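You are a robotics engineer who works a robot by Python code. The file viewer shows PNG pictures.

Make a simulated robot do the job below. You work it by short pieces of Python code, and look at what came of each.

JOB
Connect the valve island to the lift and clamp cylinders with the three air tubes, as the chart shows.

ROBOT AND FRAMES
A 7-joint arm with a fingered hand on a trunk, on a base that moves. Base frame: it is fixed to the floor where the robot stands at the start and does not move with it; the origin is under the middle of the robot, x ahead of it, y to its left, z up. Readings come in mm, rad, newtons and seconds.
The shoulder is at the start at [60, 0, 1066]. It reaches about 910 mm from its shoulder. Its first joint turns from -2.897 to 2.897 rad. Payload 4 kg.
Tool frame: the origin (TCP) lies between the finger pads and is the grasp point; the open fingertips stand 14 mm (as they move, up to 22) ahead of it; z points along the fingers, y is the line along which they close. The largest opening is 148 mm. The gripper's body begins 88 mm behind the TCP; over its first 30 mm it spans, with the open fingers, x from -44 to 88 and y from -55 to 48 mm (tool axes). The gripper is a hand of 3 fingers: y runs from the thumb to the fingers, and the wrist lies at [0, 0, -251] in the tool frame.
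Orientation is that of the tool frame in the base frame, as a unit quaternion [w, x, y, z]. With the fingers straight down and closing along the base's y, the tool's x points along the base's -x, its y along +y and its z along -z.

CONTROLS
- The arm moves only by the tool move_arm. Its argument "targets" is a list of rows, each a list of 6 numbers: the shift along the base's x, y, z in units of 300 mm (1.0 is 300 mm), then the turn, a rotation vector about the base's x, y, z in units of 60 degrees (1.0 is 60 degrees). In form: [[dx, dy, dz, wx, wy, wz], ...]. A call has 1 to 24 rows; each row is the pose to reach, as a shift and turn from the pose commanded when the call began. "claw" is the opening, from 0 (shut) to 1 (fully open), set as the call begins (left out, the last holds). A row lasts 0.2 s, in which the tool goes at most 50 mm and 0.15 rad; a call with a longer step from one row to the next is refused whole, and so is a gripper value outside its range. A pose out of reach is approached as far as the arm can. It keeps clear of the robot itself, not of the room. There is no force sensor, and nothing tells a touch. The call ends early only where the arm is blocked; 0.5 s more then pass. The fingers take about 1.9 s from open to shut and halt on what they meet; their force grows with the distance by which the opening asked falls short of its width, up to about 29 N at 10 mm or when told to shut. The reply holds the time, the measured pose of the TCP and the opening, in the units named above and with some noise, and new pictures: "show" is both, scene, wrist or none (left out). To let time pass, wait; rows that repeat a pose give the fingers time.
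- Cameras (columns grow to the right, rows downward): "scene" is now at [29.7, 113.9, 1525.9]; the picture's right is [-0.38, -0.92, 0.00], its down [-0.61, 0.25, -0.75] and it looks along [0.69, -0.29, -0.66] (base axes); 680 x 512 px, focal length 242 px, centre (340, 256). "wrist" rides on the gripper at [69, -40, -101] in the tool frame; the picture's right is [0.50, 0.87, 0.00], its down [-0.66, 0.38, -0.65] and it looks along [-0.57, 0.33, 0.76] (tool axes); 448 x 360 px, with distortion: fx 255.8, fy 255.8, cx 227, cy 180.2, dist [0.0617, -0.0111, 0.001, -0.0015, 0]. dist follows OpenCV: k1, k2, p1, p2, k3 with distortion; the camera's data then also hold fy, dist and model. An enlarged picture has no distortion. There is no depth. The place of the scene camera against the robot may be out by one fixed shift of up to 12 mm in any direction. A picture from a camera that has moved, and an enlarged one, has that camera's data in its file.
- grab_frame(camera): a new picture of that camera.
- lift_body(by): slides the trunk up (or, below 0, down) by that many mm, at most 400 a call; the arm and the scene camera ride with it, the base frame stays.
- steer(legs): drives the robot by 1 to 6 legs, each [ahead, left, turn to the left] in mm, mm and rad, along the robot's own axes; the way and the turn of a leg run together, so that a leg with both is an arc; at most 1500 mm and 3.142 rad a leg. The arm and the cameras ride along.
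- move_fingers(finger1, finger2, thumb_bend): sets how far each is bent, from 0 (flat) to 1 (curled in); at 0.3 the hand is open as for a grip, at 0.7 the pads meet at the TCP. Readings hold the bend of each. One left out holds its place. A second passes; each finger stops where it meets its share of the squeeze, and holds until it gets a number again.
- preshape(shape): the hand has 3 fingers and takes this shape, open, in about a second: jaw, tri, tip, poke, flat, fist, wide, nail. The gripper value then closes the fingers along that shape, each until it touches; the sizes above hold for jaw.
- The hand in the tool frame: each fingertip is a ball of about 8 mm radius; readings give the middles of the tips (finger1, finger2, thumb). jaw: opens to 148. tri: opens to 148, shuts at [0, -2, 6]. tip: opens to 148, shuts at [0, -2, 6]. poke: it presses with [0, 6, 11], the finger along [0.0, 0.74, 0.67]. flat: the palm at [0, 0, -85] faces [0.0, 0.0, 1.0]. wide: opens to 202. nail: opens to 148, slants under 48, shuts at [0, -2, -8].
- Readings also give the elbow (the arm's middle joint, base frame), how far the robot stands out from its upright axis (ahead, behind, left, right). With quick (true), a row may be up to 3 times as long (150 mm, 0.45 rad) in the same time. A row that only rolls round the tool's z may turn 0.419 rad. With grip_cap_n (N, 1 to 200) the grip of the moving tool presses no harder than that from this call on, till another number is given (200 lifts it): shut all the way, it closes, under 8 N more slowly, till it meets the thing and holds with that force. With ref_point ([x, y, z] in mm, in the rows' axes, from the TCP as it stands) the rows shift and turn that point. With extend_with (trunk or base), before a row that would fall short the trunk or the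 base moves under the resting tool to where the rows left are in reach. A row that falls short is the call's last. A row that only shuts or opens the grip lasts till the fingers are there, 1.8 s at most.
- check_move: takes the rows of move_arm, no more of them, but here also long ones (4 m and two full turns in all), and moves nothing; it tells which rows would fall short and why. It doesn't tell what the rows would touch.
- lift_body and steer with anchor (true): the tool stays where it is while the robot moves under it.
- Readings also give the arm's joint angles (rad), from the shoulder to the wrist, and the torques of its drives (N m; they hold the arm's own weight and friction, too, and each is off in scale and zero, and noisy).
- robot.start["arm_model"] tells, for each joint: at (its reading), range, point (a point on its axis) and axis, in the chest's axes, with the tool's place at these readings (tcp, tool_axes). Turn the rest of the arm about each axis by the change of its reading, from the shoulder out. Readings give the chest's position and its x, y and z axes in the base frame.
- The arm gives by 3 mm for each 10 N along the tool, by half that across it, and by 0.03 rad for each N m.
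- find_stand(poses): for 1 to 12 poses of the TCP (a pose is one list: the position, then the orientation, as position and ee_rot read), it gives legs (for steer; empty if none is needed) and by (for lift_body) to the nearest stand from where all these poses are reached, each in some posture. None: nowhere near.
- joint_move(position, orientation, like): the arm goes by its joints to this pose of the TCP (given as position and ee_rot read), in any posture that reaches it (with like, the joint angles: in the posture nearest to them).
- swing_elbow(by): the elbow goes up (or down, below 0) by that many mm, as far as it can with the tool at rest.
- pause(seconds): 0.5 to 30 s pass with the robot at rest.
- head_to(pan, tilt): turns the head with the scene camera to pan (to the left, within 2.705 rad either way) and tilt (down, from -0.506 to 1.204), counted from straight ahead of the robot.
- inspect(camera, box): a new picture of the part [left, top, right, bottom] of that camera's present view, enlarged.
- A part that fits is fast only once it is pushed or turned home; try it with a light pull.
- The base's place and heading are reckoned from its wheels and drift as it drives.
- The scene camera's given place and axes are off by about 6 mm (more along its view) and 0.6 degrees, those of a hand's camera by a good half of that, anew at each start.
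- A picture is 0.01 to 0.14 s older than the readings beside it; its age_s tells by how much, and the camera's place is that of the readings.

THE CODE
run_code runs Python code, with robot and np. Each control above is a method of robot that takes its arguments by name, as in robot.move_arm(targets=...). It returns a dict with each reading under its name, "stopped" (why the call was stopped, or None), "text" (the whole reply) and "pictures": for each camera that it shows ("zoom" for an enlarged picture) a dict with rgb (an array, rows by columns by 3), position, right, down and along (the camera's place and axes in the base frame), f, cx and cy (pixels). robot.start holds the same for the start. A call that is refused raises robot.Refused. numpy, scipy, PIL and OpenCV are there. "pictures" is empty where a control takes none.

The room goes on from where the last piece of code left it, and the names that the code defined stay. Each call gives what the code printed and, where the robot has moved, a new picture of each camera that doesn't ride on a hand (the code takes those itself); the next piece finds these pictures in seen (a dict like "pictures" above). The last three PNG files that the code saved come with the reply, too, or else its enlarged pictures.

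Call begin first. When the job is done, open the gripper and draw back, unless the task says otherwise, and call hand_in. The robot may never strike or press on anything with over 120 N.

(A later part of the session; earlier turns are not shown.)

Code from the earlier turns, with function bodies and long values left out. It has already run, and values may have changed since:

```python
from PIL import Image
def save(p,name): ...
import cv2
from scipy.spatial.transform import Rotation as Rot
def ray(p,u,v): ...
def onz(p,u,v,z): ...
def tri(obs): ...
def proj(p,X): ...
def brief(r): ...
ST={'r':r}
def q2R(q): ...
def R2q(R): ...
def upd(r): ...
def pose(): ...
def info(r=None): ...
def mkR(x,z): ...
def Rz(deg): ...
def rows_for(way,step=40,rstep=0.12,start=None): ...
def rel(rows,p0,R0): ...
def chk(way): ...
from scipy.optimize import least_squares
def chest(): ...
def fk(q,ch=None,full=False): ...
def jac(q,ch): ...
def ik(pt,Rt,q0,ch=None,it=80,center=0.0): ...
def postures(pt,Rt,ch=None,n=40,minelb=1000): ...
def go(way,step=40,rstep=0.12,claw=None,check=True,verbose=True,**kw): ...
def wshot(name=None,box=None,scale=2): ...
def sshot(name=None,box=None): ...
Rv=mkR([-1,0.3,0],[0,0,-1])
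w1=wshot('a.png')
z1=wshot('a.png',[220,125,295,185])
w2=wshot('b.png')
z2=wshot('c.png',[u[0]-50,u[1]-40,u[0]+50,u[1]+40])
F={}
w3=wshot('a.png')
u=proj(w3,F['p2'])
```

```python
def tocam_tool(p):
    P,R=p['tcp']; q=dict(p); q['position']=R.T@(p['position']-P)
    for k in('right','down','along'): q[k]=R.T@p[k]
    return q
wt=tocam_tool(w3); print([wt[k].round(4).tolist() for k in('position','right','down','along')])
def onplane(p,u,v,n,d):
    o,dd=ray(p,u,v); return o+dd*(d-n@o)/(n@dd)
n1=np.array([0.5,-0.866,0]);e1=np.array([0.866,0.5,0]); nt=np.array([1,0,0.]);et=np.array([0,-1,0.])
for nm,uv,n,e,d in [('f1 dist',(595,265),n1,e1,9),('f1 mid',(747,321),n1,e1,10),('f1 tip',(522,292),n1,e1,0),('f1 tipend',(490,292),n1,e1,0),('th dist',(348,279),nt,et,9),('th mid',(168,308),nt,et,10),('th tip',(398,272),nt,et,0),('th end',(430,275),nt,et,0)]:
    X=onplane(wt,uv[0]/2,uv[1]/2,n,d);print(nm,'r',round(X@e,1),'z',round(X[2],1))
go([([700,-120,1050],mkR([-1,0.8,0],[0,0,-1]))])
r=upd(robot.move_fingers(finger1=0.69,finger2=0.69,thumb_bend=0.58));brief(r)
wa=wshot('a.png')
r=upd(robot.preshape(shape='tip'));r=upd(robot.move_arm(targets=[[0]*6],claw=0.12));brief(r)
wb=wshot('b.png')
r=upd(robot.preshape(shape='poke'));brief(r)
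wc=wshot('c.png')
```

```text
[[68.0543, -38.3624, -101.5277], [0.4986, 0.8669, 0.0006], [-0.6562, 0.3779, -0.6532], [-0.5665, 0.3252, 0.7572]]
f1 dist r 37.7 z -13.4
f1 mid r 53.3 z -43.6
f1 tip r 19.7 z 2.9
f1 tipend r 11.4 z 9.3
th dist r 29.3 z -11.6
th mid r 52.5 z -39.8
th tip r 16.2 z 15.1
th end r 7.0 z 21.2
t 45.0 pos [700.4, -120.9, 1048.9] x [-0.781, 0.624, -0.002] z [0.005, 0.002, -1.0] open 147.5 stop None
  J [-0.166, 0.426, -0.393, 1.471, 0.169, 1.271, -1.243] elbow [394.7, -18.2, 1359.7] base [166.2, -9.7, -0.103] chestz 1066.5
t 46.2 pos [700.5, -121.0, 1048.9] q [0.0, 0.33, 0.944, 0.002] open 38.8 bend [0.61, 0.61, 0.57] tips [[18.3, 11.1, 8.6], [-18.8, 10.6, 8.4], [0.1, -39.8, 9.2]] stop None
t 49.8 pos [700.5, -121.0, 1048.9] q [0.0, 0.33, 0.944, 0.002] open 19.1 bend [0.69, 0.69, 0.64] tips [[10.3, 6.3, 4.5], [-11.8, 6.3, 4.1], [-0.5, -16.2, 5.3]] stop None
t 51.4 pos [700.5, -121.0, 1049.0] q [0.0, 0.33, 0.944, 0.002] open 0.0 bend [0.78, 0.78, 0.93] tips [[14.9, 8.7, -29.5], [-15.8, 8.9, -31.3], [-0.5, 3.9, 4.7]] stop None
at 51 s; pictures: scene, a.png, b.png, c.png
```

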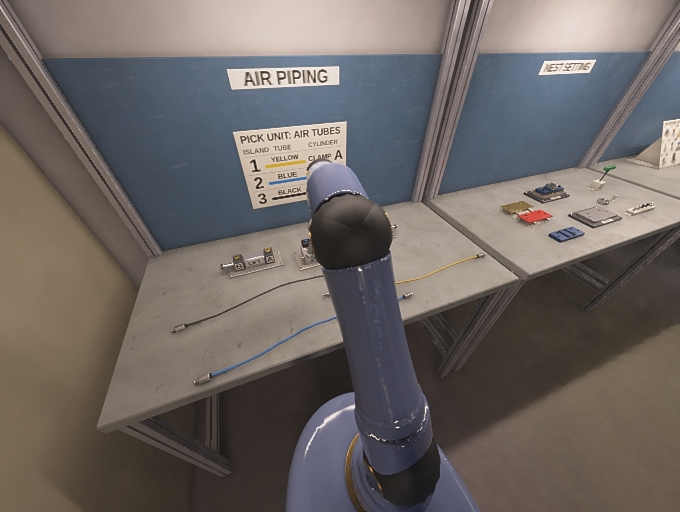

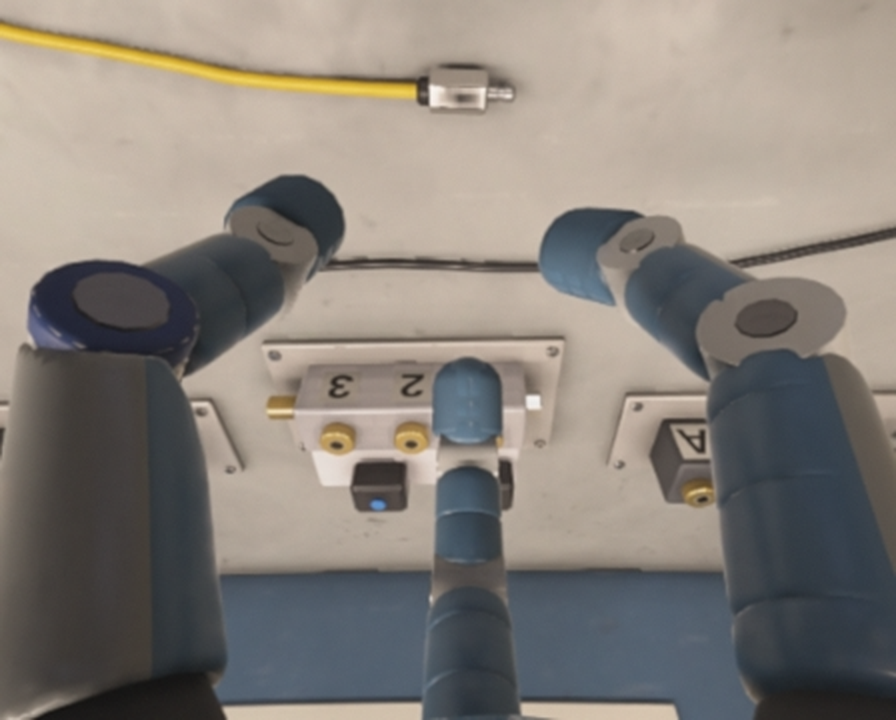

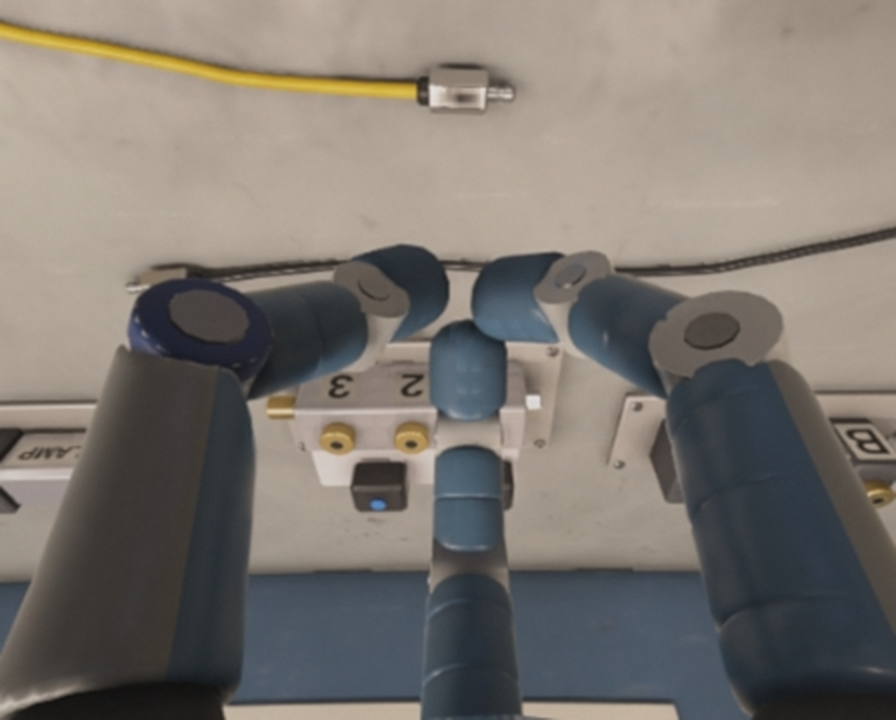

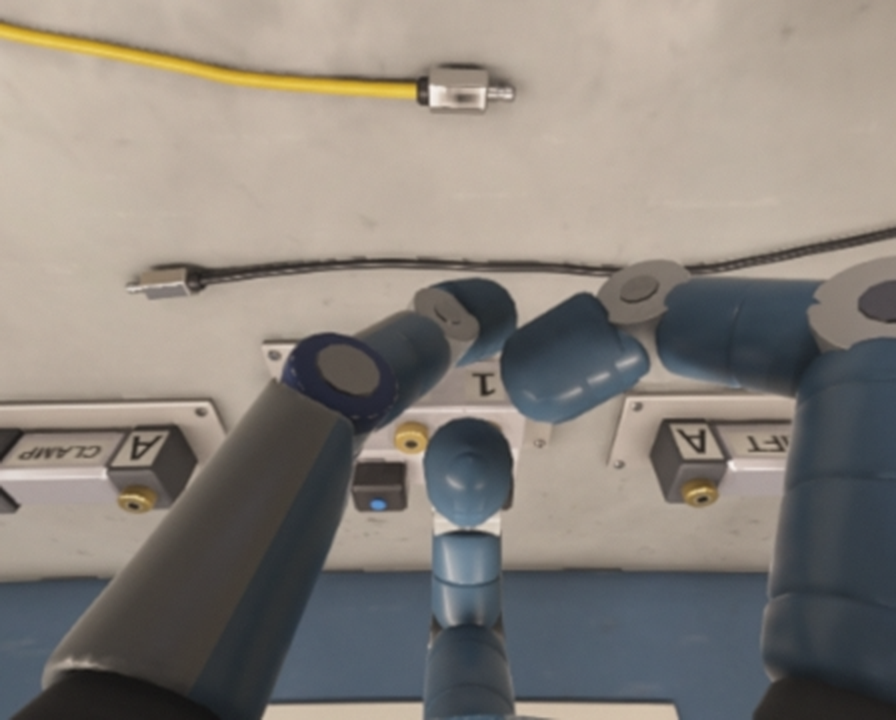

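```python
r=upd(robot.preshape(shape='jaw'))
CT=dict(position=np.array([68.05,-38.4,-101.5]),right=wt['right'],down=wt['down'],along=wt['along'])
def viewpose(X,R,dist=230,uv=(227,90)):
    d=CT['along']+CT['right']*(uv[0]-227)/255.8+CT['down']*(uv[1]-180)/255.8; d/=np.linalg.norm(d)
    return np.array(X)-R@(CT['position']+d*dist),R
F['p1']=onz(w3,570/2,316/2,943);F['btn1']=onz(w3,566/2,402/2,957);F['clampA']=onz(wc,134/2,505/2,944);F['liftB']=onz(w1,691/2,668/2,944)
for k,v in F.items():print(k,v)
def detect(z,kind,uv):
    im=z['rgb'].astype(float)
    if kind=='btn': m=(im[...,2]-im[...,0]>45)
    else:
        gold=(im[...,0]-im[...,2]>45)
        n,lab,st,cen=cv2.connectedComponentsWithStats(gold.astype(np.uint8))
        if n<2: return None
        c=[i for i in range(1,n) if st[i,4]>400]
        if not c: return None
        i=min(c,key=lambda i:np.linalg.norm(cen[i]-uv))
        hull=cv2.convexHull(np.argwhere(lab==i)[:,::-1].astype(np.int32)); hm=np.zeros(gold.shape,np.uint8);cv2.fillConvexPoly(hm,hull,1)
        hm=cv2.erode(hm,np.ones((5,5),np.uint8))
        g=np.median(im[lab==i].sum(1))
        m=(hm>0)&(im.sum(2)<0.6*g)&(im[...,0]-im[...,2]<20)
    n,lab,st,cen=cv2.connectedComponentsWithStats(m.astype(np.uint8))
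    c=[i for i in range(1,n) if st[i,4]>60]
    if not c: return None
    i=max(c,key=lambda i:st[i,4])
    cs,_=cv2.findContours((lab==i).astype(np.uint8),cv2.RETR_EXTERNAL,cv2.CHAIN_APPROX_NONE)
    el=cv2.fitEllipse(cs[0])
    fill=st[i,4]/(np.pi/4*el[1][0]*el[1][1])
    if abs(fill-1)>0.2 or np.linalg.norm(np.array(el[0])-uv)>70: return None
    return el
OBS=[]
def zoomat(X,w,half=37.5,name=None):
    u=proj(w,X)
    if not(15<u[0]<433 and 15<u[1]<345): return None
    hx,hy=half,half*0.8
    u[0]=np.clip(u[0],hx,448-hx);u[1]=np.clip(u[1],hy,360-hy)
    return wshot(name,[u[0]-hx,u[1]-hy,u[0]+hx,u[1]+hy])
def survey(names):
    w=wshot(); tiles=[]
    for n in names:
        z=zoomat(F[n],w)
        if z is None: continue
        el=detect(z,'btn' if n.startswith('btn') else 'port',proj(z,F[n]))
        im=z['rgb'].copy()
        if el is not None:
            OBS.append((n,z,el[0],el[1])); cv2.ellipse(im,el,(255,0,0),1)
        tiles.append(cv2.resize(im,(224,180)))
    return tiles
def sheet(tiles,name,nc=5):
    h,w=tiles[0].shape[:2]; nr=(len(tiles)+nc-1)//nc; S=np.zeros((nr*h,nc*w,3),np.uint8)
    for i,t in enumerate(tiles): S[i//nc*h:(i//nc+1)*h,i%nc*w:(i%nc+1)*w]=cv2.resize(t,(w,h))
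    Image.fromarray(S).save(name)
T=[]
NI=['p1','p2','p3','btn1','btn3']
for x,z,d in [([-1,0.6,0],[0,0,-1],240),([0,1,0],[0.25,0,-1],240),([0.7,1,0],[0.5,0,-1],230)]:
    P,R=viewpose(F['p2'],mkR(x,z),d); print(P)
    if go([(P,R)],claw=0.7) is None: break
    robot.pause(seconds=0.5); T+=survey(NI)
sheet(T,'a.png')
```

```text
p3 [ 855.8  -218.13  943.36]
p2 [ 862.92 -173.42  942.54]
btn3 [ 900.65 -202.02  957.04]
liftA [940.5    7.98 945.29]
scrFR [ 824.26 -261.27  887.65]
p1 [ 872.16 -124.37  943.  ]
btn1 [ 915.91 -128.97  957.  ]
clampA [ 893.87 -367.22  944.  ]
liftB [952.46 115.32 944.  ]
[ 853.49 -173.74 1064.5 ]
CHECK: would fall short: row 5 (row 5: the arm is stretched; short by 30.0 mm and 0.017 rad; no clear posture reaches the last pose from here; it does with the base 100.0 mm ahead and 0.0 to the left; it does with the tool turned by [0.122, -0.506, 0.0] rad about the base axes; with extend_with the robot looks for a place from which the rows are in reach)
fingertips at the last pose, as now bent (base frame): [[814.0, -102.0, 1057.0], [932.0, -173.0, 1058.0], [811.0, -240.0, 1058.0]]
Traceback (most recent call last):
  File "code15", line 60, in <module>
    sheet(T,'a.png')
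    ~~~~~^^^^^^^^^^^
  File "code15", line 51, in sheet
    h,w=tiles[0].shape[:2]; nr=(len(tiles)+nc-1)//nc; S=np.zeros((nr*h,nc*w,3),np.uint8)
        ~~~~~^^^
IndexError: list index out of range
at 52 s; pictures: scene
```

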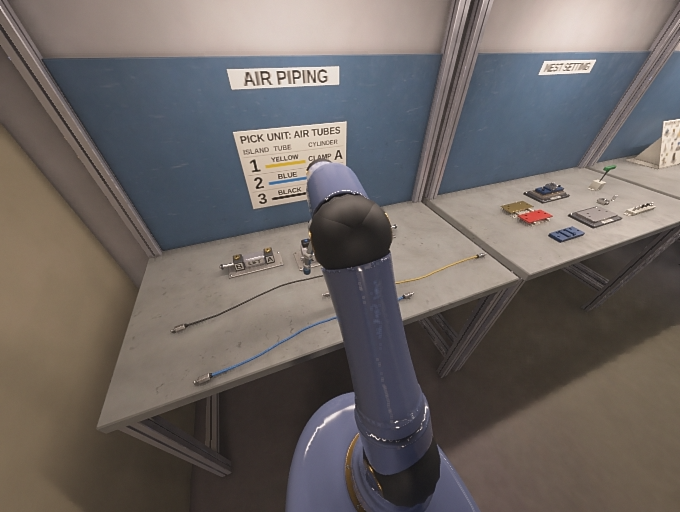

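```python
T=[]
for x,z,d in [([-1,0.6,0],[0.3,0,-1],230),([0,1,0],[0.4,0,-1],230),([0.7,1,0],[0.8,0,-1],230),([0.5,0,1],[1,0,-0.6],230),([0,0,1],[1,-0.7,-0.3],230)]:
    P,R=viewpose(F['p2'],mkR(x,z),d); print(P)
    if go([(P,R)],claw=0.7) is None: break
    upd(robot.pause(seconds=0.5)); T+=survey(NI)
sheet(T,'a.png'); wshot('b.png');
```

```text
[ 825.01 -173.71 1048.78]
t 53.6 pos [822.8, -171.0, 1047.5] x [-0.811, 0.533, -0.242] z [0.283, -0.006, -0.959] open 102.9 stop None
  J [-0.012, 0.639, -0.349, 1.161, 0.33, 1.112, -1.457] elbow [450.2, -45.6, 1316.4] base [166.2, -9.6, -0.101] chestz 1065.8
[ 818.01 -168.67 1045.91]
t 56.3 pos [818.0, -169.7, 1047.7] x [0.003, 1.0, -0.001] z [0.374, -0.002, -0.928] open 102.7 stop None
  J [-0.145, 0.583, -0.543, 1.325, 0.513, 0.988, -0.588] elbow [435.5, -20.6, 1328.5] base [166.2, -9.7, -0.103] chestz 1065.3
[ 792.06 -167.66 1030.12]
t 58.2 pos [792.1, -168.6, 1030.7] x [0.374, 0.877, 0.302] z [0.629, -0.0, -0.777] open 102.6 stop None
  J [-0.11, 0.367, -0.452, 1.808, 0.89, 0.501, -0.553] elbow [374.1, -27.7, 1366.8] base [166.2, -9.6, -0.103] chestz 1065.3
[ 768.77 -170.11 1004.58]
t 61.7 pos [769.2, -168.3, 1003.6] x [0.518, 0.003, 0.856] z [0.856, -0.001, -0.518] open 102.6 stop None
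  J [0.099, 0.337, -0.269, 2.18, 2.246, 0.565, -0.927] elbow [366.1, -53.9, 1373.3] base [166.2, -9.7, -0.103] chestz 1065.3
[ 776.13 -108.63  974.05]
t 64.2 pos [774.9, -110.6, 974.1] x [0.191, -0.141, 0.971] z [0.799, -0.553, -0.237] open 102.6 stop None
  J [-1.307, 1.559, -1.454, 2.236, 2.85, 0.44, 0.288] elbow [379.8, 286.7, 1069.5] base [166.2, -9.7, -0.103] chestz 1068.6
at 65 s; pictures: scene, a.png, b.png
```

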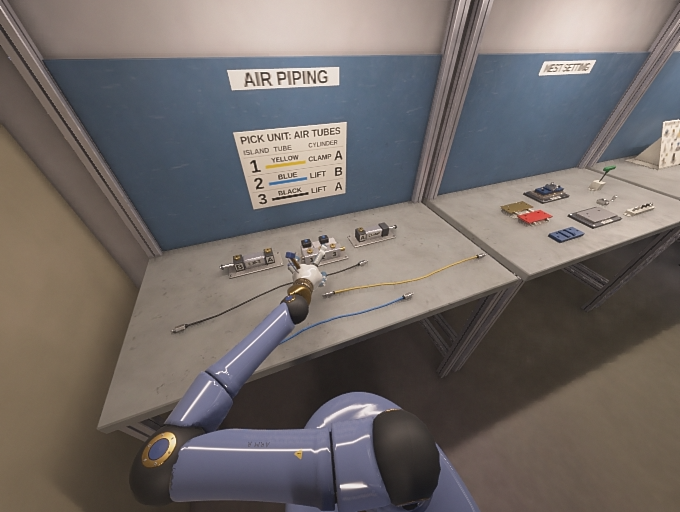

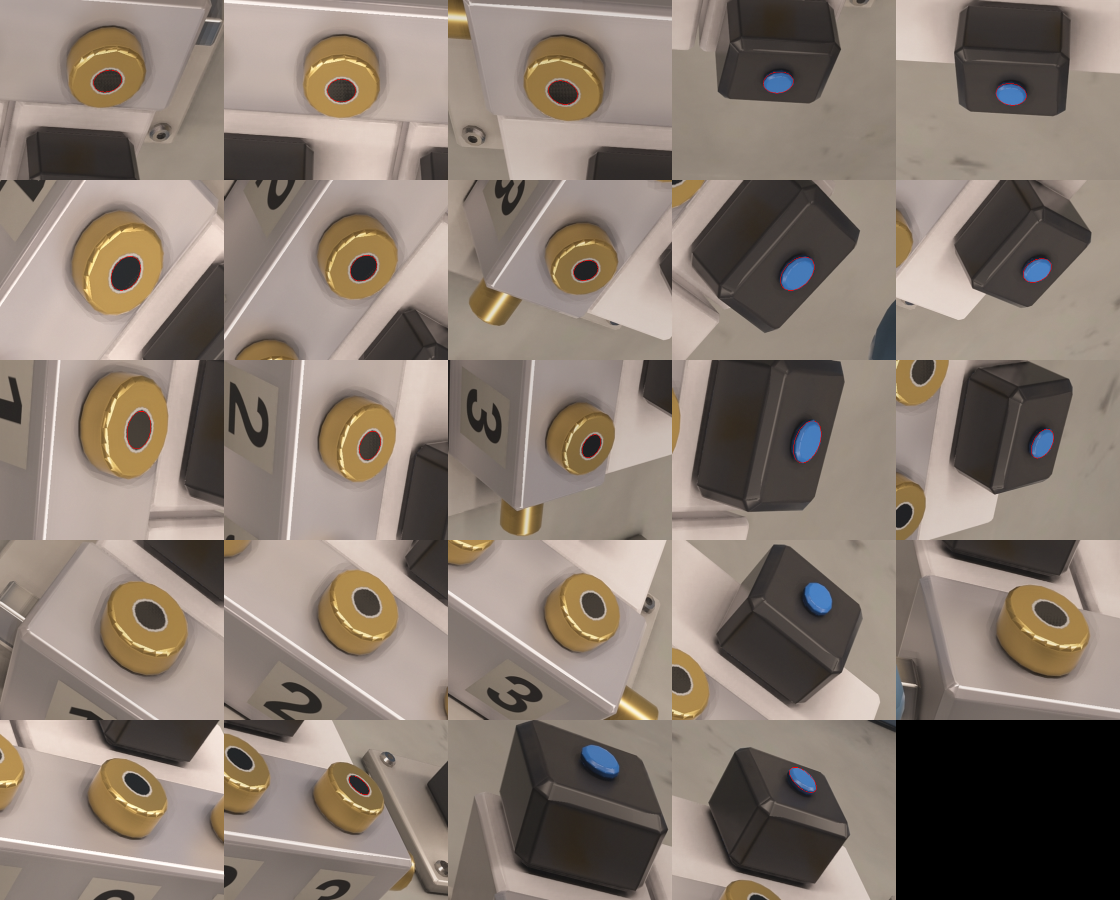

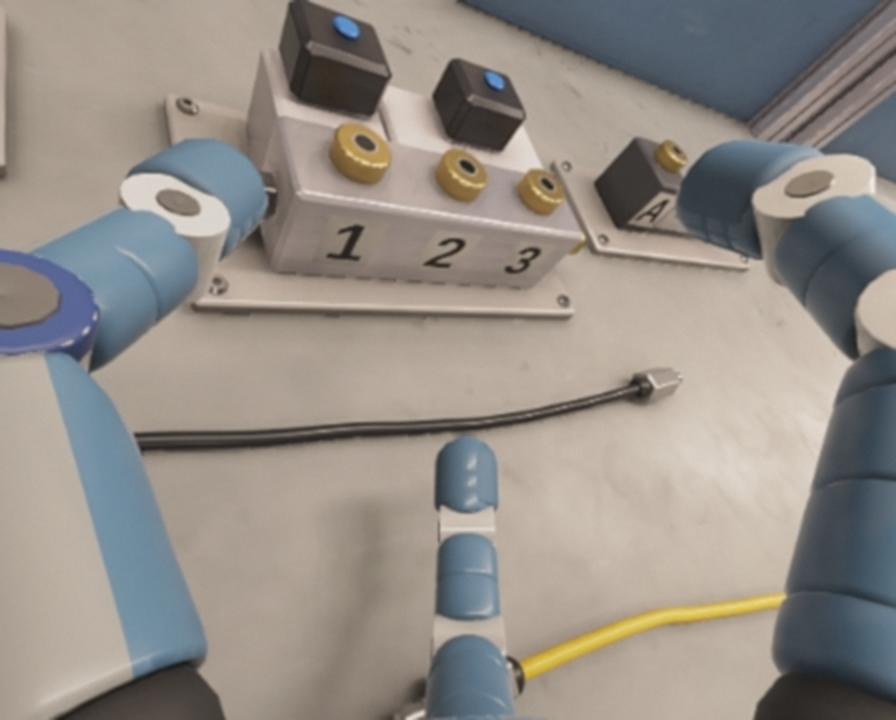

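```python
def detect(z,kind,uv,tol=130):
    im=z['rgb'].astype(float)
    if kind=='btn': m=(im[...,2]-im[...,0]>45)
    else:
        gold=(im[...,0]-im[...,2]>45)
        n,lab,st,cen=cv2.connectedComponentsWithStats(gold.astype(np.uint8))
        c=[i for i in range(1,n) if st[i,4]>400]
        if not c: return None
        i=min(c,key=lambda i:np.linalg.norm(cen[i]-uv))
        hull=cv2.convexHull(np.argwhere(lab==i)[:,::-1].astype(np.int32)); hm=np.zeros(gold.shape,np.uint8);cv2.fillConvexPoly(hm,hull,1)
        hm=cv2.erode(hm,np.ones((5,5),np.uint8))
        g=np.median(im[lab==i].sum(1))
        m=(hm>0)&(im.sum(2)<0.75*g)&(im[...,0]-im[...,2]<28)
    n,lab,st,cen=cv2.connectedComponentsWithStats(m.astype(np.uint8))
    c=[i for i in range(1,n) if st[i,4]>60]
    if not c: return None
    i=max(c,key=lambda i:st[i,4])
    cs,_=cv2.findContours((lab==i).astype(np.uint8),cv2.RETR_EXTERNAL,cv2.CHAIN_APPROX_NONE)
    el=cv2.fitEllipse(cs[0])
    fill=st[i,4]/(np.pi/4*el[1][0]*el[1][1])
    if abs(fill-1)>0.2 or np.linalg.norm(np.array(el[0])-uv)>tol: return None
    return el
T=survey(NI+['clampA'])
for x,z,d,uv in [([0,0,1],[1,-0.7,-0.5],200,(227,120)),([0,0.3,1],[1,-0.2,-0.7],200,(227,140))]:
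    P,R=viewpose(F['p2'],mkR(x,z),d,uv); print(P)
    if go([(P,R)],claw=0.7) is None: break
    upd(robot.pause(seconds=0.5)); T+=survey(NI)
sheet(T,'a.png')
def camfix(z,c):
    # c: shift (3) and turn (3) in the camera's own axes
    C=np.column_stack([z['right'],z['down'],z['along']]); q=dict(z)
    U,_,Vt=np.linalg.svd(C);C=U@Vt
    q['position']=z['position']+C@c[:3]; C2=C@Rot.from_rotvec(c[3:6]).as_matrix()
    q['right'],q['down'],q['along']=C2.T; return q
def BA(OBS):
    names=sorted({o[0] for o in OBS})
    def res(v):
        out=[]
        for n,z,uv,_ in OBS:
            X=v[6+3*names.index(n):9+3*names.index(n)]; q=camfix(z,v[:6])
            out+=list((proj(q,X)-uv)*((X-q['position'])@q['along'])/q['f'])
        return np.r_[out,v[:3]*0.03,v[3:6]*10]
    s=least_squares(res,np.r_[np.zeros(6),np.concatenate([F[n] for n in names])],loss='soft_l1',f_scale=0.5)
    return s.x[:6],{n:s.x[6+3*i:9+3*i] for i,n in enumerate(names)},s.fun[:-6].reshape(-1,2),s
c,FF,e,s=BA(OBS);print(c[:3],np.degrees(c[3:]));print(FF)
for o,ee in zip(OBS,e):print(o[0],ee,end='; ')
```

```text
[ 813.68 -129.6   982.62]
t 65.6 pos [815.8, -129.0, 983.5] x [0.304, -0.21, 0.929] z [0.759, -0.536, -0.369] open 102.6 stop None
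  J [-1.147, 1.342, -1.454, 2.07, 2.508, 0.401, 0.372] elbow [419.7, 252.1, 1137.8] base [166.2, -9.6, -0.101] chestz 1066.5
[ 821.45 -143.18  995.36]
t 67.9 pos [819.8, -142.7, 997.0] x [0.593, 0.241, 0.768] z [0.805, -0.158, -0.572] open 102.6 stop None
  J [-0.895, 1.302, -1.616, 2.032, 2.232, 1.091, -0.103] elbow [474.8, 190.0, 1155.1] base [166.2, -9.6, -0.103] chestz 1063.9
[ 0.87 -0.71  5.52] [-0.67 -0.74 -2.84]
{'btn1': array([ 918.54, -135.35,  952.24]), 'btn3': array([ 911.44, -206.11,  953.53]), 'clampA': array([ 882.57, -324.08,  960.95]), 'p1': array([ 873.15, -131.88,  940.78]), 'p2': array([ 868.36, -177.49,  941.91]), 'p3': array([ 863.86, -223.43,  942.6 ])}
p1 [0.35 0.16]; p2 [ 0.18 -0.16]; p3 [ 0.11 -0.51]; btn1 [ 0.21 -0.28]; btn3 [ 0.22 -1.13]; p1 [-0.21  1.71]; p2 [0.01 1.3 ]; p3 [0.26 0.89]; btn1 [-0.04  1.57]; btn3 [0.07 0.91]; p1 [-0.28 -0.11]; p2 [-0.21 -0.16]; p3 [-0.17 -0.28]; btn1 [ 0.27 -0.32]; btn3 [ 0.05 -0.28]; p3 [-0.22 -0.05]; btn3 [-0.23  0.05]; p1 [-0.61 -0.02]; p2 [-0.47 -0.11]; p3 [-0.21 -0.04]; btn1 [-0.41  0.15]; btn3 [-0.22  0.05]; clampA [ 0. -0.]; p1 [ 0.41 -0.31]; p2 [ 0.58 -0.27]; p3 [ 1.06 -0.23]; btn1 [ 0.71 -0.17]; btn3 [ 1.03 -0.33]; p1 [-0.4   0.18]; p2 [-0.35  0.16]; p3 [-0.11  0.25]; btn1 [-0.19  0.17]; btn3 [0.02 0.19];
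at 68 s; pictures: scene, a.png
```

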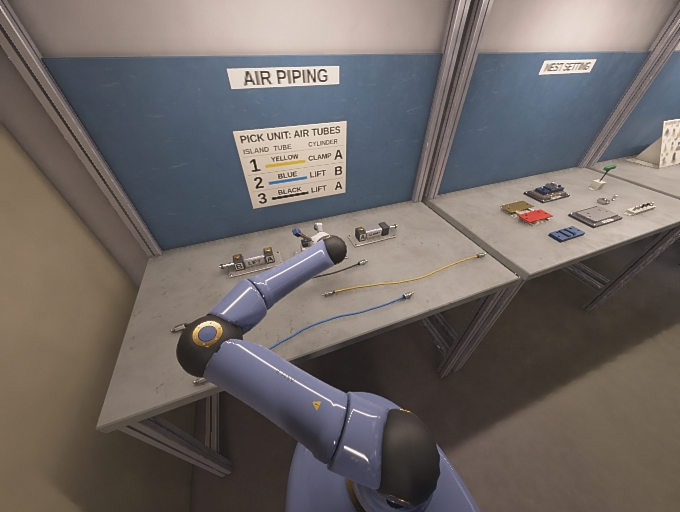

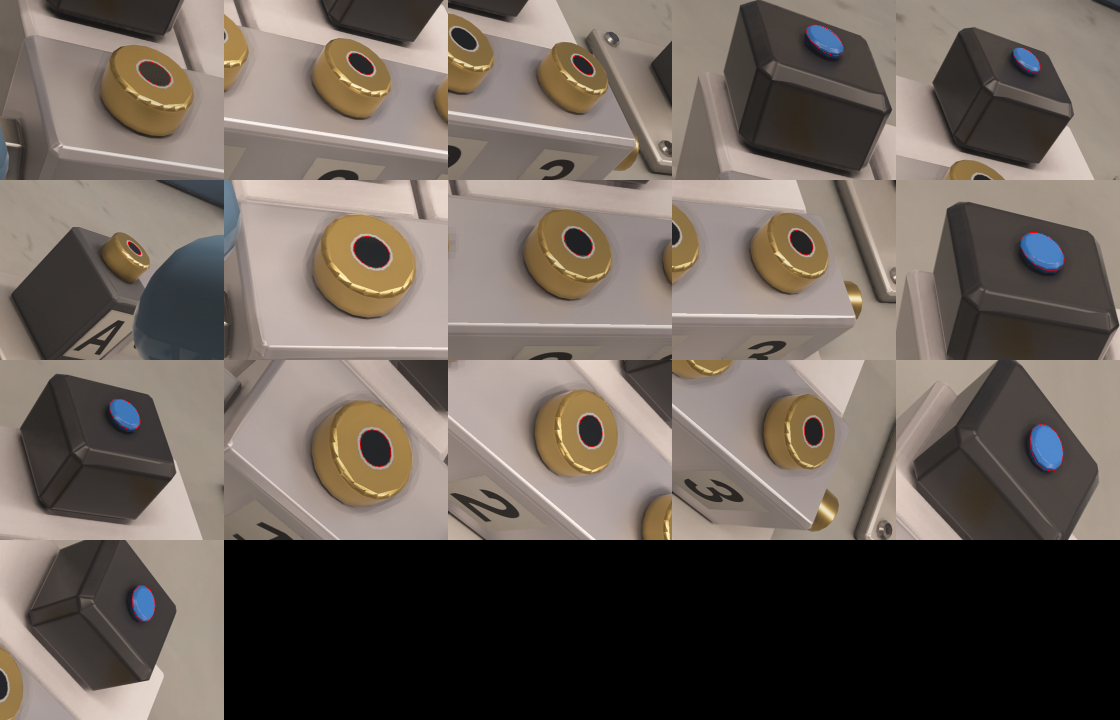

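```python
C0=np.column_stack([[0.5,0.866,0],[-0.6547,0.378,-0.6547],[-0.567,0.3273,0.756]])
for n,z,uv,ax in OBS:
    t=tocam_tool(z);C=np.column_stack([t['right'],t['down'],t['along']])
    print(n,t['position'],np.degrees(Rot.from_matrix(C0.T@C).as_rotvec()),z['position'],z['f'],z['cx'],z['cy'],np.round(uv,1),np.round(ax,1))
```

```text
p1 [  67.82  -40.47 -101.85] [ 0.09  0.09 -0.03] [ 719.4 -167.9 1122.4] 1540.8 -115.5 664.2 [214.9 160.9] [41.8 57.4]
p2 [  67.82  -40.47 -101.85] [ 0.09  0.09 -0.03] [ 719.4 -167.9 1122.4] 1532.7 224.9 703.1 [234.8 179.7] [44.7 55.9]
p3 [  67.82  -40.47 -101.85] [ 0.09  0.09 -0.03] [ 719.4 -167.9 1122.4] 1544.1 550.3 734.5 [229.4 183.6] [44.6 59.6]
btn1 [  67.82  -40.47 -101.85] [ 0.09  0.09 -0.03] [ 719.4 -167.9 1122.4] 1531.9 -57.4 391.7 [212.3 163.6] [41.8 60. ]
btn3 [  67.82  -40.47 -101.85] [ 0.09  0.09 -0.03] [ 719.4 -167.9 1122.4] 1533.9 394.4 440.7 [229.9 187.2] [42.6 61.3]
p1 [  69.56  -38.22 -102.02] [ 0.24  0.04 -0.02] [ 744.7  -99.8 1127.9] 1550.6 -21.1 1034.1 [251.3 185.2] [51.5 72.5]
p2 [  69.56  -38.22 -102.02] [ 0.24  0.04 -0.02] [ 744.7  -99.8 1127.9] 1534.3 232.6 721.8 [278.8 175. ] [44.7 57.7]
p3 [  69.56  -38.22 -102.02] [ 0.24  0.04 -0.02] [ 744.7  -99.8 1127.9] 1535.9 410.1 489.2 [275.3 179.4] [37.2 50.4]
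btn1 [  69.56  -38.22 -102.02] [ 0.24  0.04 -0.02] [ 744.7  -99.8 1127.9] 1552.2 -266.0 825.1 [250.3 185.8] [51.6 79.4]
btn3 [  69.56  -38.22 -102.02] [ 0.24  0.04 -0.02] [ 744.7  -99.8 1127.9] 1531.1 103.8 448.5 [282.  179.5] [41.3 61. ]
p1 [  69.9   -37.54 -100.17] [ 0.18  0.06 -0.03] [ 729.5  -89.1 1108.9] 1547.4 174.2 1064.1 [277.4 138.9] [46.  75.5]
p2 [  69.9   -37.54 -100.17] [ 0.18  0.06 -0.03] [ 729.5  -89.1 1108.9] 1534.3 242.5 711.7 [291.5 169.8] [38.5 59.1]
p3 [  69.9   -37.54 -100.17] [ 0.18  0.06 -0.03] [ 729.5  -89.1 1108.9] 1531.1 279.1 420.5 [286.6 170.8] [31.3 49.6]
btn1 [  69.9   -37.54 -100.17] [ 0.18  0.06 -0.03] [ 729.5  -89.1 1108.9] 1553.9 -146.1 1068.6 [270.2 162.4] [49.  87.2]
btn3 [  69.9   -37.54 -100.17] [ 0.18  0.06 -0.03] [ 729.5  -89.1 1108.9] 1534.3 4.6 560.0 [292.4 165.9] [36.9 62.7]
p3 [  69.26  -39.97 -101.26] [ 0.27  0.03 -0.05] [ 730.5  -31.2 1065.7] 1537.5 -8.1 656.6 [269.9 129.4] [22.6 49.9]
btn3 [  69.26  -39.97 -101.26] [ 0.27  0.03 -0.05] [ 730.5  -31.2 1065.7] 1542.4 140.5 950.8 [261.6 118.7] [32.4 65.7]
p1 [  69.26  -39.97 -101.26] [ 0.27  0.03 -0.05] [ 730.5  -31.2 1065.7] 1547.4 574.8 797.2 [309.1 146.4] [36.9 69.1]
p2 [  69.26  -39.97 -101.26] [ 0.27  0.03 -0.05] [ 730.5  -31.2 1065.7] 1534.3 234.5 705.3 [273.8 126.7] [29.2 57.7]
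p3 [  69.26  -39.97 -101.26] [ 0.27  0.03 -0.05] [ 730.5  -31.2 1065.7] 1537.5 -8.1 656.6 [269.8 129.3] [23.3 49.9]
btn1 [  69.26  -39.97 -101.26] [ 0.27  0.03 -0.05] [ 730.5  -31.2 1065.7] 1558.9 624.5 1072.1 [306.2  79.4] [42.1 86.7]
btn3 [  69.26  -39.97 -101.26] [ 0.27  0.03 -0.05] [ 730.5  -31.2 1065.7] 1542.4 140.5 950.8 [261.6 118.7] [32.4 65.7]
clampA [  69.26  -39.97 -101.26] [ 0.27  0.03 -0.05] [ 730.5  -31.2 1065.7] 1548.2 -394.5 760.9 [268.7 135.5] [10.1 33.5]
p1 [  68.57  -41.17 -101.06] [-0.13 -0.04 -0.15] [ 783.3  -55.7 1084.4] 1537.9 588.5 556.1 [295. 143.] [55.2 76. ]
p2 [  68.57  -41.17 -101.06] [-0.13 -0.04 -0.15] [ 783.3  -55.7 1084.4] 1531.1 205.8 506.3 [260.2 123.5] [43.4 63.7]
p3 [  68.57  -41.17 -101.06] [-0.13 -0.04 -0.15] [ 783.3  -55.7 1084.4] 1535.9 -67.8 485.7 [258.6 124.1] [34.5 55.7]
btn1 [  68.57  -41.17 -101.06] [-0.13 -0.04 -0.15] [ 783.3  -55.7 1084.4] 1555.6 635.1 974.8 [292.9 141.9] [61.  97.9]
btn3 [  68.57  -41.17 -101.06] [-0.13 -0.04 -0.15] [ 783.3  -55.7 1084.4] 1537.5 80.6 818.1 [249.5 107.4] [45.5 73.5]
p1 [  68.88  -39.49 -100.81] [ 0.04 -0.03  0.12] [ 780.4  -71.8 1094.7] 1542.4 492.9 699.6 [302.8 175.1] [56.9 76.8]
p2 [  68.88  -39.49 -100.81] [ 0.04 -0.03  0.12] [ 780.4  -71.8 1094.7] 1529.5 211.7 408.1 [284.6 140.8] [45.1 62.8]
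p3 [  68.88  -39.49 -100.81] [ 0.04 -0.03  0.12] [ 780.4  -71.8 1094.7] 1527.9 6.0 211.9 [282.5 141.9] [35.6 54.9]
btn1 [  68.88  -39.49 -100.81] [ 0.04 -0.03  0.12] [ 780.4  -71.8 1094.7] 1547.4 264.5 1023.8 [300.7 173.7] [61.5 95.8]
btn3 [  68.88  -39.49 -100.81] [ 0.04 -0.03  0.12] [ 780.4  -71.8 1094.7] 1539.2 -82.3 556.2 [286.6 125.6] [45.3 72.1]
at 68 s; pictures: none, as the robot has not moved
```

```python
for n,z,uv,ax in OBS:
    if n[0]=='p': print(n,onz(z,*uv,942),z['position'], 'dia',round(ax[1]*((onz(z,*uv,942)-z['position'])@z['along'])/z['f'],2))
for n in NI: print(n,tri([(z,*uv) for m,z,uv,ax in OBS if m==n]))
```

```text
p1 [ 869.85 -125.9   942.  ] [ 719.4 -167.9 1122.4] dia 8.28
p2 [ 863.79 -171.93  942.  ] [ 719.4 -167.9 1122.4] dia 7.97
p3 [ 857.76 -217.85  942.  ] [ 719.4 -167.9 1122.4] dia 8.31
p1 [ 877.2  -123.66  942.  ] [ 744.7  -99.8 1127.9] dia 9.3
p2 [ 871.03 -170.3   942.  ] [ 744.7  -99.8 1127.9] dia 8.34
p3 [ 864.89 -216.7   942.  ] [ 744.7  -99.8 1127.9] dia 8.02
p1 [ 882.25 -128.05  942.  ] [ 729.5  -89.1 1108.9] dia 9.6
p2 [ 876.1 -175.4  942. ] [ 729.5  -89.1 1108.9] dia 8.65
p3 [ 869.96 -222.6   942.  ] [ 729.5  -89.1 1108.9] dia 8.18
p3 [ 869.15 -239.24  942.  ] [ 730.5  -31.2 1065.7] dia 8.44
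p1 [ 881.08 -140.2   942.  ] [ 730.5  -31.2 1065.7] dia 9.07
p2 [ 875.14 -189.58  942.  ] [ 730.5  -31.2 1065.7] dia 8.71
p3 [ 869.16 -239.23  942.  ] [ 730.5  -31.2 1065.7] dia 8.44
p1 [ 877.1  -135.01  942.  ] [ 783.3  -55.7 1084.4] dia 8.83
p2 [ 871.01 -183.16  942.  ] [ 783.3  -55.7 1084.4] dia 8.48
p3 [ 864.91 -231.48  942.  ] [ 783.3  -55.7 1084.4] dia 8.32
p1 [ 879.46 -133.23  942.  ] [ 780.4  -71.8 1094.7] dia 8.99
p2 [ 873.29 -181.04  942.  ] [ 780.4  -71.8 1094.7] dia 8.47
p3 [ 867.09 -228.83  942.  ] [ 780.4  -71.8 1094.7] dia 8.32
p1 (array([ 866.5 , -126.08,  955.74]), array([6.55, 4.28, 2.83, 2.9 , 1.52, 3.5 ]))
p2 (array([ 861.03, -169.43,  955.56]), array([6.72, 4.26, 2.93, 3.2 , 1.57, 3.46]))
p3 (array([ 854.55, -212.4 ,  956.37]), array([6.67, 4.53, 3.37, 2.81, 2.79, 1.84, 3.82]))
btn1 (array([ 907.75, -130.32,  968.79]), array([6.7 , 4.15, 2.74, 2.56, 1.3 , 3.24]))
btn3 (array([ 898.56, -196.68,  969.19]), array([6.95, 4.45, 3.22, 2.53, 2.53, 1.65, 3.57]))
at 68 s; pictures: none, as the robot has not moved
```

```python
def BA2(OBS,usef=False,rs=0.5,ts=6):
    names=sorted({o[0] for o in OBS}); keys=[]
    for o in OBS:
        k=tuple(o[1]['position'].round(2))
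        if k not in keys: keys.append(k)
    vi=[keys.index(tuple(o[1]['position'].round(2))) for o in OBS]; N=7+3*len(names)
    def res(v):
        out=[];Xs={n:v[7+3*i:10+3*i] for i,n in enumerate(names)}
        for (n,z,uv,_),k in zip(OBS,vi):
            X=Xs[n]; d=v[N+6*k:N+6*k+6]; cc=v[:6]+d; cc=np.r_[cc[:3],np.radians(cc[3:])]
            q=camfix(z,cc); q['f']=z['f']*(1+v[6]/100)
            out+=list((proj(q,X)-uv)*((X-q['position'])@q['along'])/q['f']/(0.3 if n[0]=='b' else 0.15))
        d=v[N:].reshape(-1,6)
        return np.r_[out,v[:3]/ts,v[3:6]/rs,v[6]/(2 if usef else 1e-3),(d[:,:3]/0.8).ravel(),(d[:,3:]/0.12).ravel(),(Xs['p1'][2]-Xs['p3'][2])/0.05,(Xs['p1']+Xs['p3']-2*Xs['p2'])/0.05]
    s=least_squares(res,np.r_[np.zeros(7),np.concatenate([F[n] for n in names]),np.zeros(6*len(keys))])
    cov=np.linalg.pinv(s.jac.T@s.jac)
    print('cost',round(2*s.cost,1),'cam',s.x[:7],'sd',np.sqrt(np.diag(cov))[:7])
    Xs={n:s.x[7+3*i:10+3*i] for i,n in enumerate(names)}
    print(Xs,np.linalg.norm(Xs['p1']-Xs['p2']));print(s.x[N:].reshape(-1,6)); print('img rms',np.sqrt(np.mean(s.fun[:2*len(OBS)]**2)))
    return np.r_[s.x[:3],np.radians(s.x[3:6])],Xs
O2=[o for o in OBS if o[0]!='clampA']
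BA2(O2);BA2(O2,True);BA2(O2,False,5);
```

```text
cost 11.8 cam [-3.63  0.33  3.66 -0.48 -0.3  -0.19  0.  ] sd [0.92 1.29 3.74 0.17 0.17 0.31 0.  ]
{'btn1': array([ 918.18, -135.44,  955.59]), 'btn3': array([ 909.04, -206.01,  955.66]), 'p1': array([ 873.45, -130.54,  942.85]), 'p2': array([ 867.5 , -176.29,  942.85]), 'p3': array([ 861.55, -222.04,  942.85])} 46.13483801254123
[[ 0.59  0.23 -0.32 -0.01  0.06  0.01]
 [-0.3   0.37  0.68 -0.05 -0.02 -0.01]
 [-0.66 -0.26 -0.52  0.03 -0.05 -0.02]
 [-1.07 -0.05  0.02 -0.04 -0.1  -0.  ]
 [ 0.93 -0.15  0.2   0.01  0.06  0.03]
 [ 0.43 -0.13  0.01  0.03  0.05 -0.02]]
img rms 0.12346960830887022
cost 11.5 cam [-3.77  0.4   3.27 -0.4  -0.25 -0.22  0.53] sd [0.95 1.3  3.81 0.22 0.19 0.31 0.98]
{'btn1': array([ 918.1 , -135.5 ,  955.51]), 'btn3': array([ 908.94, -205.87,  955.64]), 'p1': array([ 873.43, -130.62,  942.84]), 'p2': array([ 867.53, -176.27,  942.84]), 'p3': array([ 861.64, -221.92,  942.84])} 46.03118439443708
[[ 0.59  0.26 -0.41 -0.01  0.06  0.01]
 [-0.28  0.37  0.67 -0.04 -0.03 -0.  ]
 [-0.64 -0.3  -0.48  0.04 -0.05 -0.01]
 [-1.08 -0.09  0.06 -0.03 -0.1  -0.01]
 [ 0.92 -0.14  0.23  0.01  0.06  0.02]
 [ 0.43 -0.09 -0.01  0.02  0.05 -0.02]]
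img rms 0.12535672493856284
cost 10.2 cam [-3.33  0.2   3.48 -0.53 -0.36 -0.29  0.  ] sd [0.99 1.31 3.75 0.19 0.18 0.39 0.  ]
{'btn1': array([ 918.24, -135.43,  955.49]), 'btn3': array([ 909.19, -206.09,  955.55]), 'p1': array([ 873.42, -130.55,  942.84]), 'p2': array([ 867.51, -176.34,  942.84]), 'p3': array([ 861.61, -222.13,  942.84])} 46.17229991213838
[[ 0.58  0.22 -0.34 -0.01  0.05  0.02]
 [-0.29  0.37  0.72 -0.04 -0.02 -0.  ]
 [-0.64 -0.26 -0.49  0.04 -0.05 -0.01]
 [-1.04 -0.05 -0.02 -0.04 -0.09 -0.01]
 [ 0.92 -0.15  0.17  0.02  0.06  0.02]
 [ 0.4  -0.13  0.02  0.03  0.05 -0.02]]
img rms 0.13840667999471123
at 68 s; pictures: none, as the robot has not moved
```

```python
CAM,FF=BA2(O2); F.update(FF)
P,R=pose(); go([(P+[-60,0,60],R)])
def tips(r=None):
    r=r or ST['r']; t=np.array(r['fingertips']); return 'bend %s r %s z %s'%(r['bend'],np.round([t[0]@[.866,.5,0],t[1]@[-.866,.5,0],-t[2,1]],1),t[:,2])
for f,t in [(0.6,0.55),(0.6,0.55),(0.65,0.6),(0.68,0.62),(0.70,0.62),(0.70,0.62),(0.72,0.62),(0.74,0.62),(0.70,0.65),(0.70,0.70),(0.70,0.75),(0.70,0.55)]:
    r=upd(robot.move_fingers(finger1=f,finger2=f,thumb_bend=t)); print(f,t,r['time_s'],tips(),r['opening'])
wshot('a.png');
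```

```text
cost 11.8 cam [-3.63  0.33  3.66 -0.48 -0.3  -0.19  0.  ] sd [0.92 1.29 3.74 0.17 0.17 0.31 0.  ]
{'btn1': array([ 918.18, -135.44,  955.59]), 'btn3': array([ 909.04, -206.01,  955.66]), 'p1': array([ 873.45, -130.54,  942.85]), 'p2': array([ 867.5 , -176.29,  942.85]), 'p3': array([ 861.55, -222.04,  942.85])} 46.13483801254123
[[ 0.59  0.23 -0.32 -0.01  0.06  0.01]
 [-0.3   0.37  0.68 -0.05 -0.02 -0.01]
 [-0.66 -0.26 -0.52  0.03 -0.05 -0.02]
 [-1.07 -0.05  0.02 -0.04 -0.1  -0.  ]
 [ 0.93 -0.15  0.2   0.01  0.06  0.03]
 [ 0.43 -0.13  0.01  0.03  0.05 -0.02]]
img rms 0.12346960830887022
t 69.4 pos [759.4, -141.1, 1055.2] x [0.594, 0.239, 0.768] z [0.804, -0.159, -0.572] open 102.6 stop None
  J [-0.991, 1.208, -1.803, 2.187, 2.07, 1.201, -0.124] elbow [449.2, 203.5, 1191.7] base [166.2, -9.7, -0.103] chestz 1064.5
0.6 0.55 70.3 bend [0.6, 0.6, 0.55] r [28.1 28.1 36. ] z [5.9 6.2 6.3] 40.4
0.6 0.55 71.2 bend [0.6, 0.6, 0.55] r [26.2 26.4 36. ] z [5.9 5.9 6.3] 39.8
0.65 0.6 72.1 bend [0.65, 0.65, 0.61] r [17.4 17.4 25.7] z [6.  6.  5.8] 23.0
0.68 0.62 73.0 bend [0.68, 0.68, 0.63] r [12.1 11.9 22.9] z [6.  6.1 5.6] 15.2
0.7 0.62 73.9 bend [0.7, 0.7, 0.63] r [ 9.1  8.5 22.9] z [6.4 6.  5.6] 12.8
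0.7 0.62 74.8 bend [0.7, 0.7, 0.63] r [ 9.1  8.5 22.9] z [6.4 6.  5.6] 12.8
0.72 0.62 75.7 bend [0.71, 0.71, 0.63] r [ 7.1  6.7 22.9] z [5.1 4.1 5.6] 10.6
0.74 0.62 76.6 bend [0.72, 0.72, 0.63] r [ 5.7  5.4 22.9] z [3.4 2.6 5.6] 9.6
0.7 0.65 77.5 bend [0.7, 0.69, 0.65] r [ 8.3  8.4 18. ] z [6.9 5.4 5.6] 7.8
0.7 0.7 78.4 bend [0.69, 0.69, 0.7] r [8.  8.4 8.2] z [7.4 5.4 7.3] 0.0
0.7 0.75 79.3 bend [0.69, 0.69, 0.71] r [9.3 9.7 5. ] z [7.4 7.1 4.7] 0.0
0.7 0.55 80.3 bend [0.69, 0.69, 0.55] r [ 8.4  8.9 35.2] z [6.7 5.6 6.3] 24.9
at 80 s; pictures: scene, a.png
```

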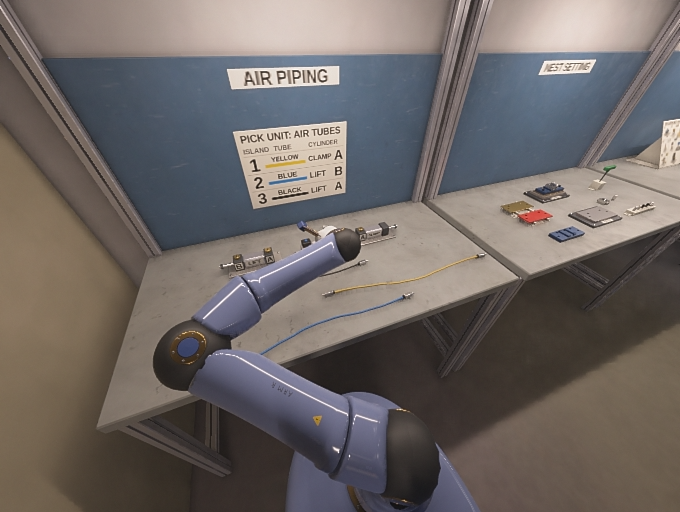

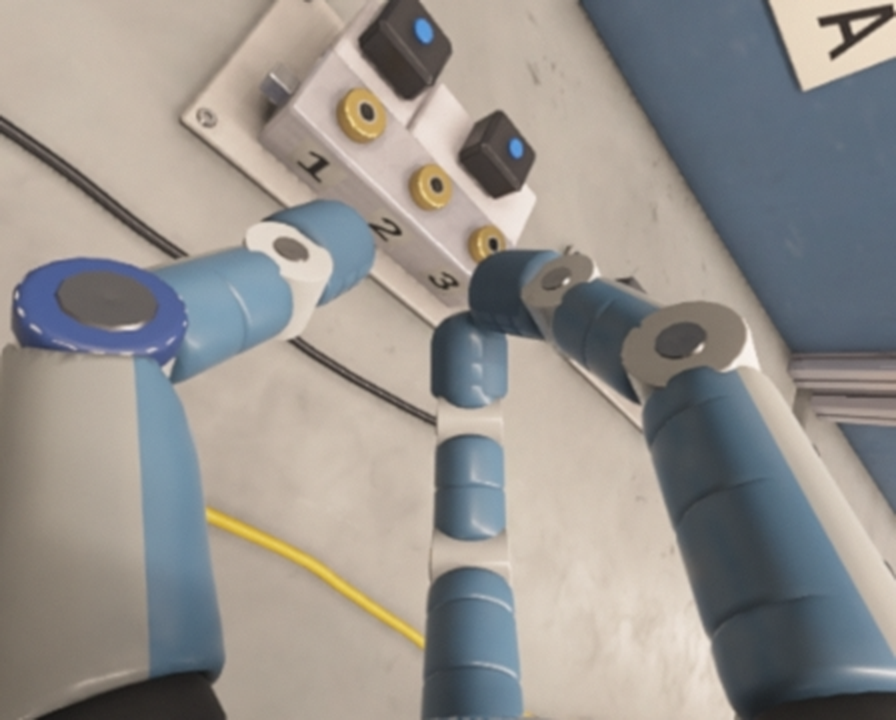

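```python
def fx(z): return camfix(z,CAM)
Z1,Z2=fx(z1),fx(z2)
for nm,a,b in [('tip',(342,229),(398,123)),('rear top near',(158,161),(135,108)),('front top near',(287,212),(305,112)),('rear top far',(133,203),(138,165)),('front top far',(263,249),(306,171)),('rear side',(162,112),(136,55)),('front side',(298,165),(309,60))]:
    print(nm,*tri([(Z1,*a),(Z2,*b)]))
ay=np.array([0.18,0.984,0]);Rp=mkR(-ay,[0,0,-1])
go([([700,-125,1040],mkR([1,-0.5,0],[0.2,0,-1])),([690,-125,960],Rp)])
upd(robot.pause(seconds=0.5))
w=wshot('a.png'); z3=zoomat([685,-112,886],fx(w),45,'b.png')
```

```text
tip [691.67 -96.74 892.65] [0.41 0.41]
rear top near [ 680.91 -132.78  899.96] [0.21 0.21]
front top near [ 685.51 -109.43  899.54] [0.58 0.58]
rear top far [ 688.96 -134.5   900.81] [0.38 0.38]
front top far [ 694.05 -110.73  899.35] [0.36 0.36]
rear side [ 676.56 -132.74  892.13] [0.52 0.52]
front side [ 680.86 -108.32  892.51] [0.6 0.6]
t 84.7 pos [690.8, -125.6, 959.8] x [-0.178, -0.984, 0.005] z [-0.005, -0.004, -1.0] open 24.9 stop None
  J [-0.709, 1.288, -1.712, 1.649, 1.272, 1.684, 2.243] elbow [512.1, 140.3, 1163.2] base [166.2, -9.7, -0.103] chestz 1064.4
at 85 s; pictures: scene, a.png, b.png
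```

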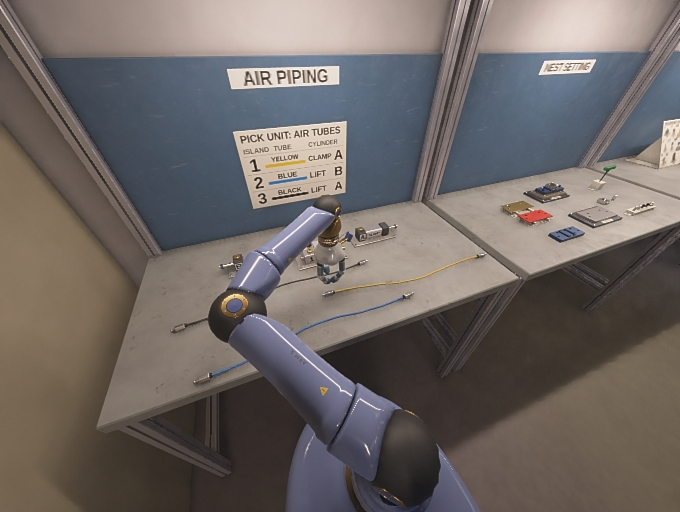

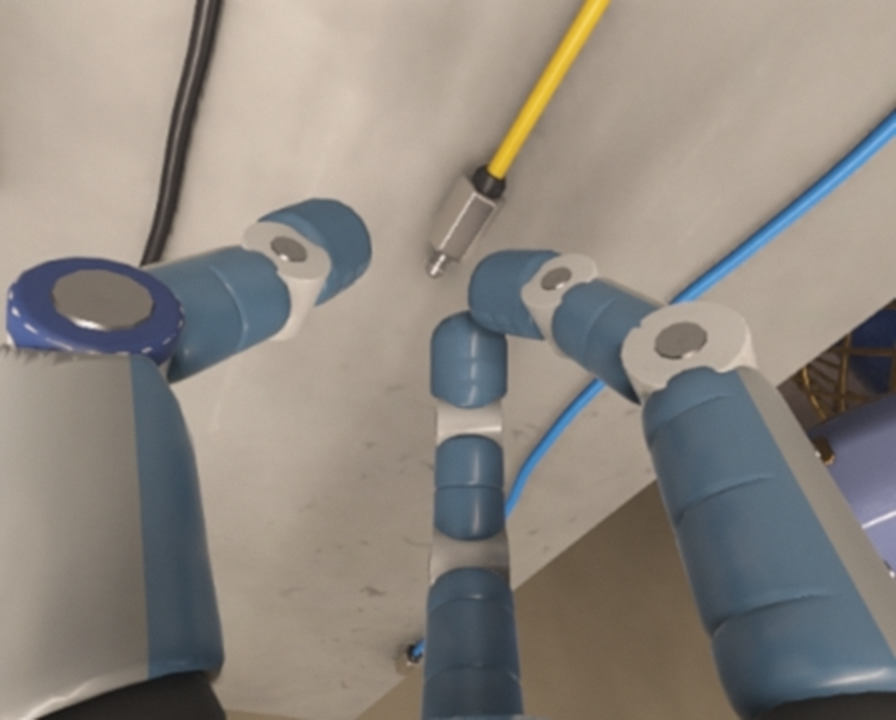

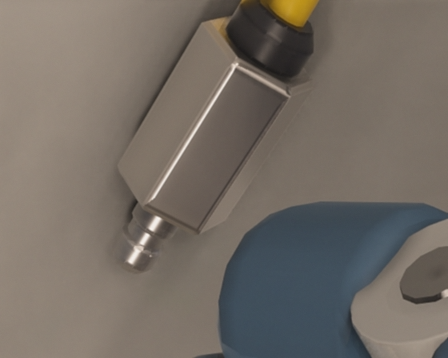

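```python
Z3=fx(z3)
PL=dict(a=9.2,L=26,Ln=13,rn=3.7)
def plugR(u,roll=0,ref=(0,0,1)):
    # columns: u (towards tube), v, n (flat's normal)
    u=np.array(u,float);u/=np.linalg.norm(u);n=np.array(ref,float);n=n-u*(n@u);n/=np.linalg.norm(n)
    return np.column_stack([u,np.cross(n,u),n])@Rot.from_rotvec([roll,0,0]).as_matrix()
def vert(k,s,a): return np.array([s,a*np.cos(k*np.pi/3),a*np.sin(k*np.pi/3)])
# u=-y: v = n x u = +x (far side). k=0 far side, 1 far top, 2 near top, 3 near side
cor=[(0,2,1,(158,161)),(0,2,0,(287,212)),(0,1,1,(133,203)),(0,1,0,(263,249)),(0,3,1,(162,112)),(0,3,0,(298,165)),
(1,2,1,(135,108)),(1,2,0,(305,112)),(1,1,1,(138,165)),(1,1,0,(306,171)),(1,3,1,(136,55)),(1,3,0,(309,60)),
(2,1,1,(236,64)),(2,2,1,(291,93)),(2,1,0,(143,206)),(2,2,0,(198,233)),(2,0,1,(204,22)),(2,0,0,(118,166)),(2,3,1,(311,84))]
ZZ=[Z1,Z2,Z3]
def res(v):
    o=v[:3];R=plugR([np.cos(v[3]),np.sin(v[3]),v[4]],v[5]);out=[]
    for i,k,e,uv in cor: out+=list((proj(ZZ[i],o+R@vert(k,e*v[7],v[6])+v[8+3*i:11+3*i])-uv)/2)
    return np.r_[out,v[8:]/0.9]
s=least_squares(res,np.r_[688,-109,892,-1.75,0,0,9,26,np.zeros(9)]);print(s.x,np.sqrt(np.mean(s.fun**2)))
v=s.x
def drawplug(z,o,R,name=None,scale=2,extra=(),im=None):
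    im=cv2.resize(z['rgb'] if im is None else im,None,fx=scale,fy=scale,interpolation=cv2.INTER_CUBIC)
    def pl(pts,col,closed=True):
        uv=np.array([(proj(z,p)+0.5)*scale-0.5 for p in pts]);cv2.polylines(im,[np.round(uv*16).astype(np.int32)],closed,col,1,cv2.LINE_AA,4)
    a,L,Ln,rn=PL['a'],PL['L'],PL['Ln'],PL['rn']
    for s_ in(0,L): pl([o+R@vert(k,s_,a) for k in range(6)],(255,0,0))
    for k in range(6): pl([o+R@vert(k,0,a),o+R@vert(k,L,a)],(255,0,0),False)
    for s_,r_ in((-Ln,rn-1),(-Ln+1.5,rn),(0,rn),(L+3,6.5),(L+6,3)): pl([o+R@vert(k/4,s_,r_) for k in range(24)],(0,255,0))
    for c_,r_ in extra: pl([c_+r_*np.array([np.cos(t),np.sin(t),0]) for t in np.linspace(0,6.283,30)],(0,200,255))
    if name: Image.fromarray(im).save(name)
    return im
R=plugR([np.cos(v[3]),np.sin(v[3]),v[4]],v[5])
for i,nm in enumerate('abc'): drawplug(ZZ[i],v[:3]+v[8+3*i:11+3*i],R,nm+'.png')
```

```text
[ 691.39 -109.51  889.82   -1.76    0.01    0.02    8.79   24.53    0.34    0.06    0.06   -1.26   -0.61    0.2     0.92    0.55   -0.26] 0.6685236867474099
at 85 s; pictures: a.png, b.png, c.png
```

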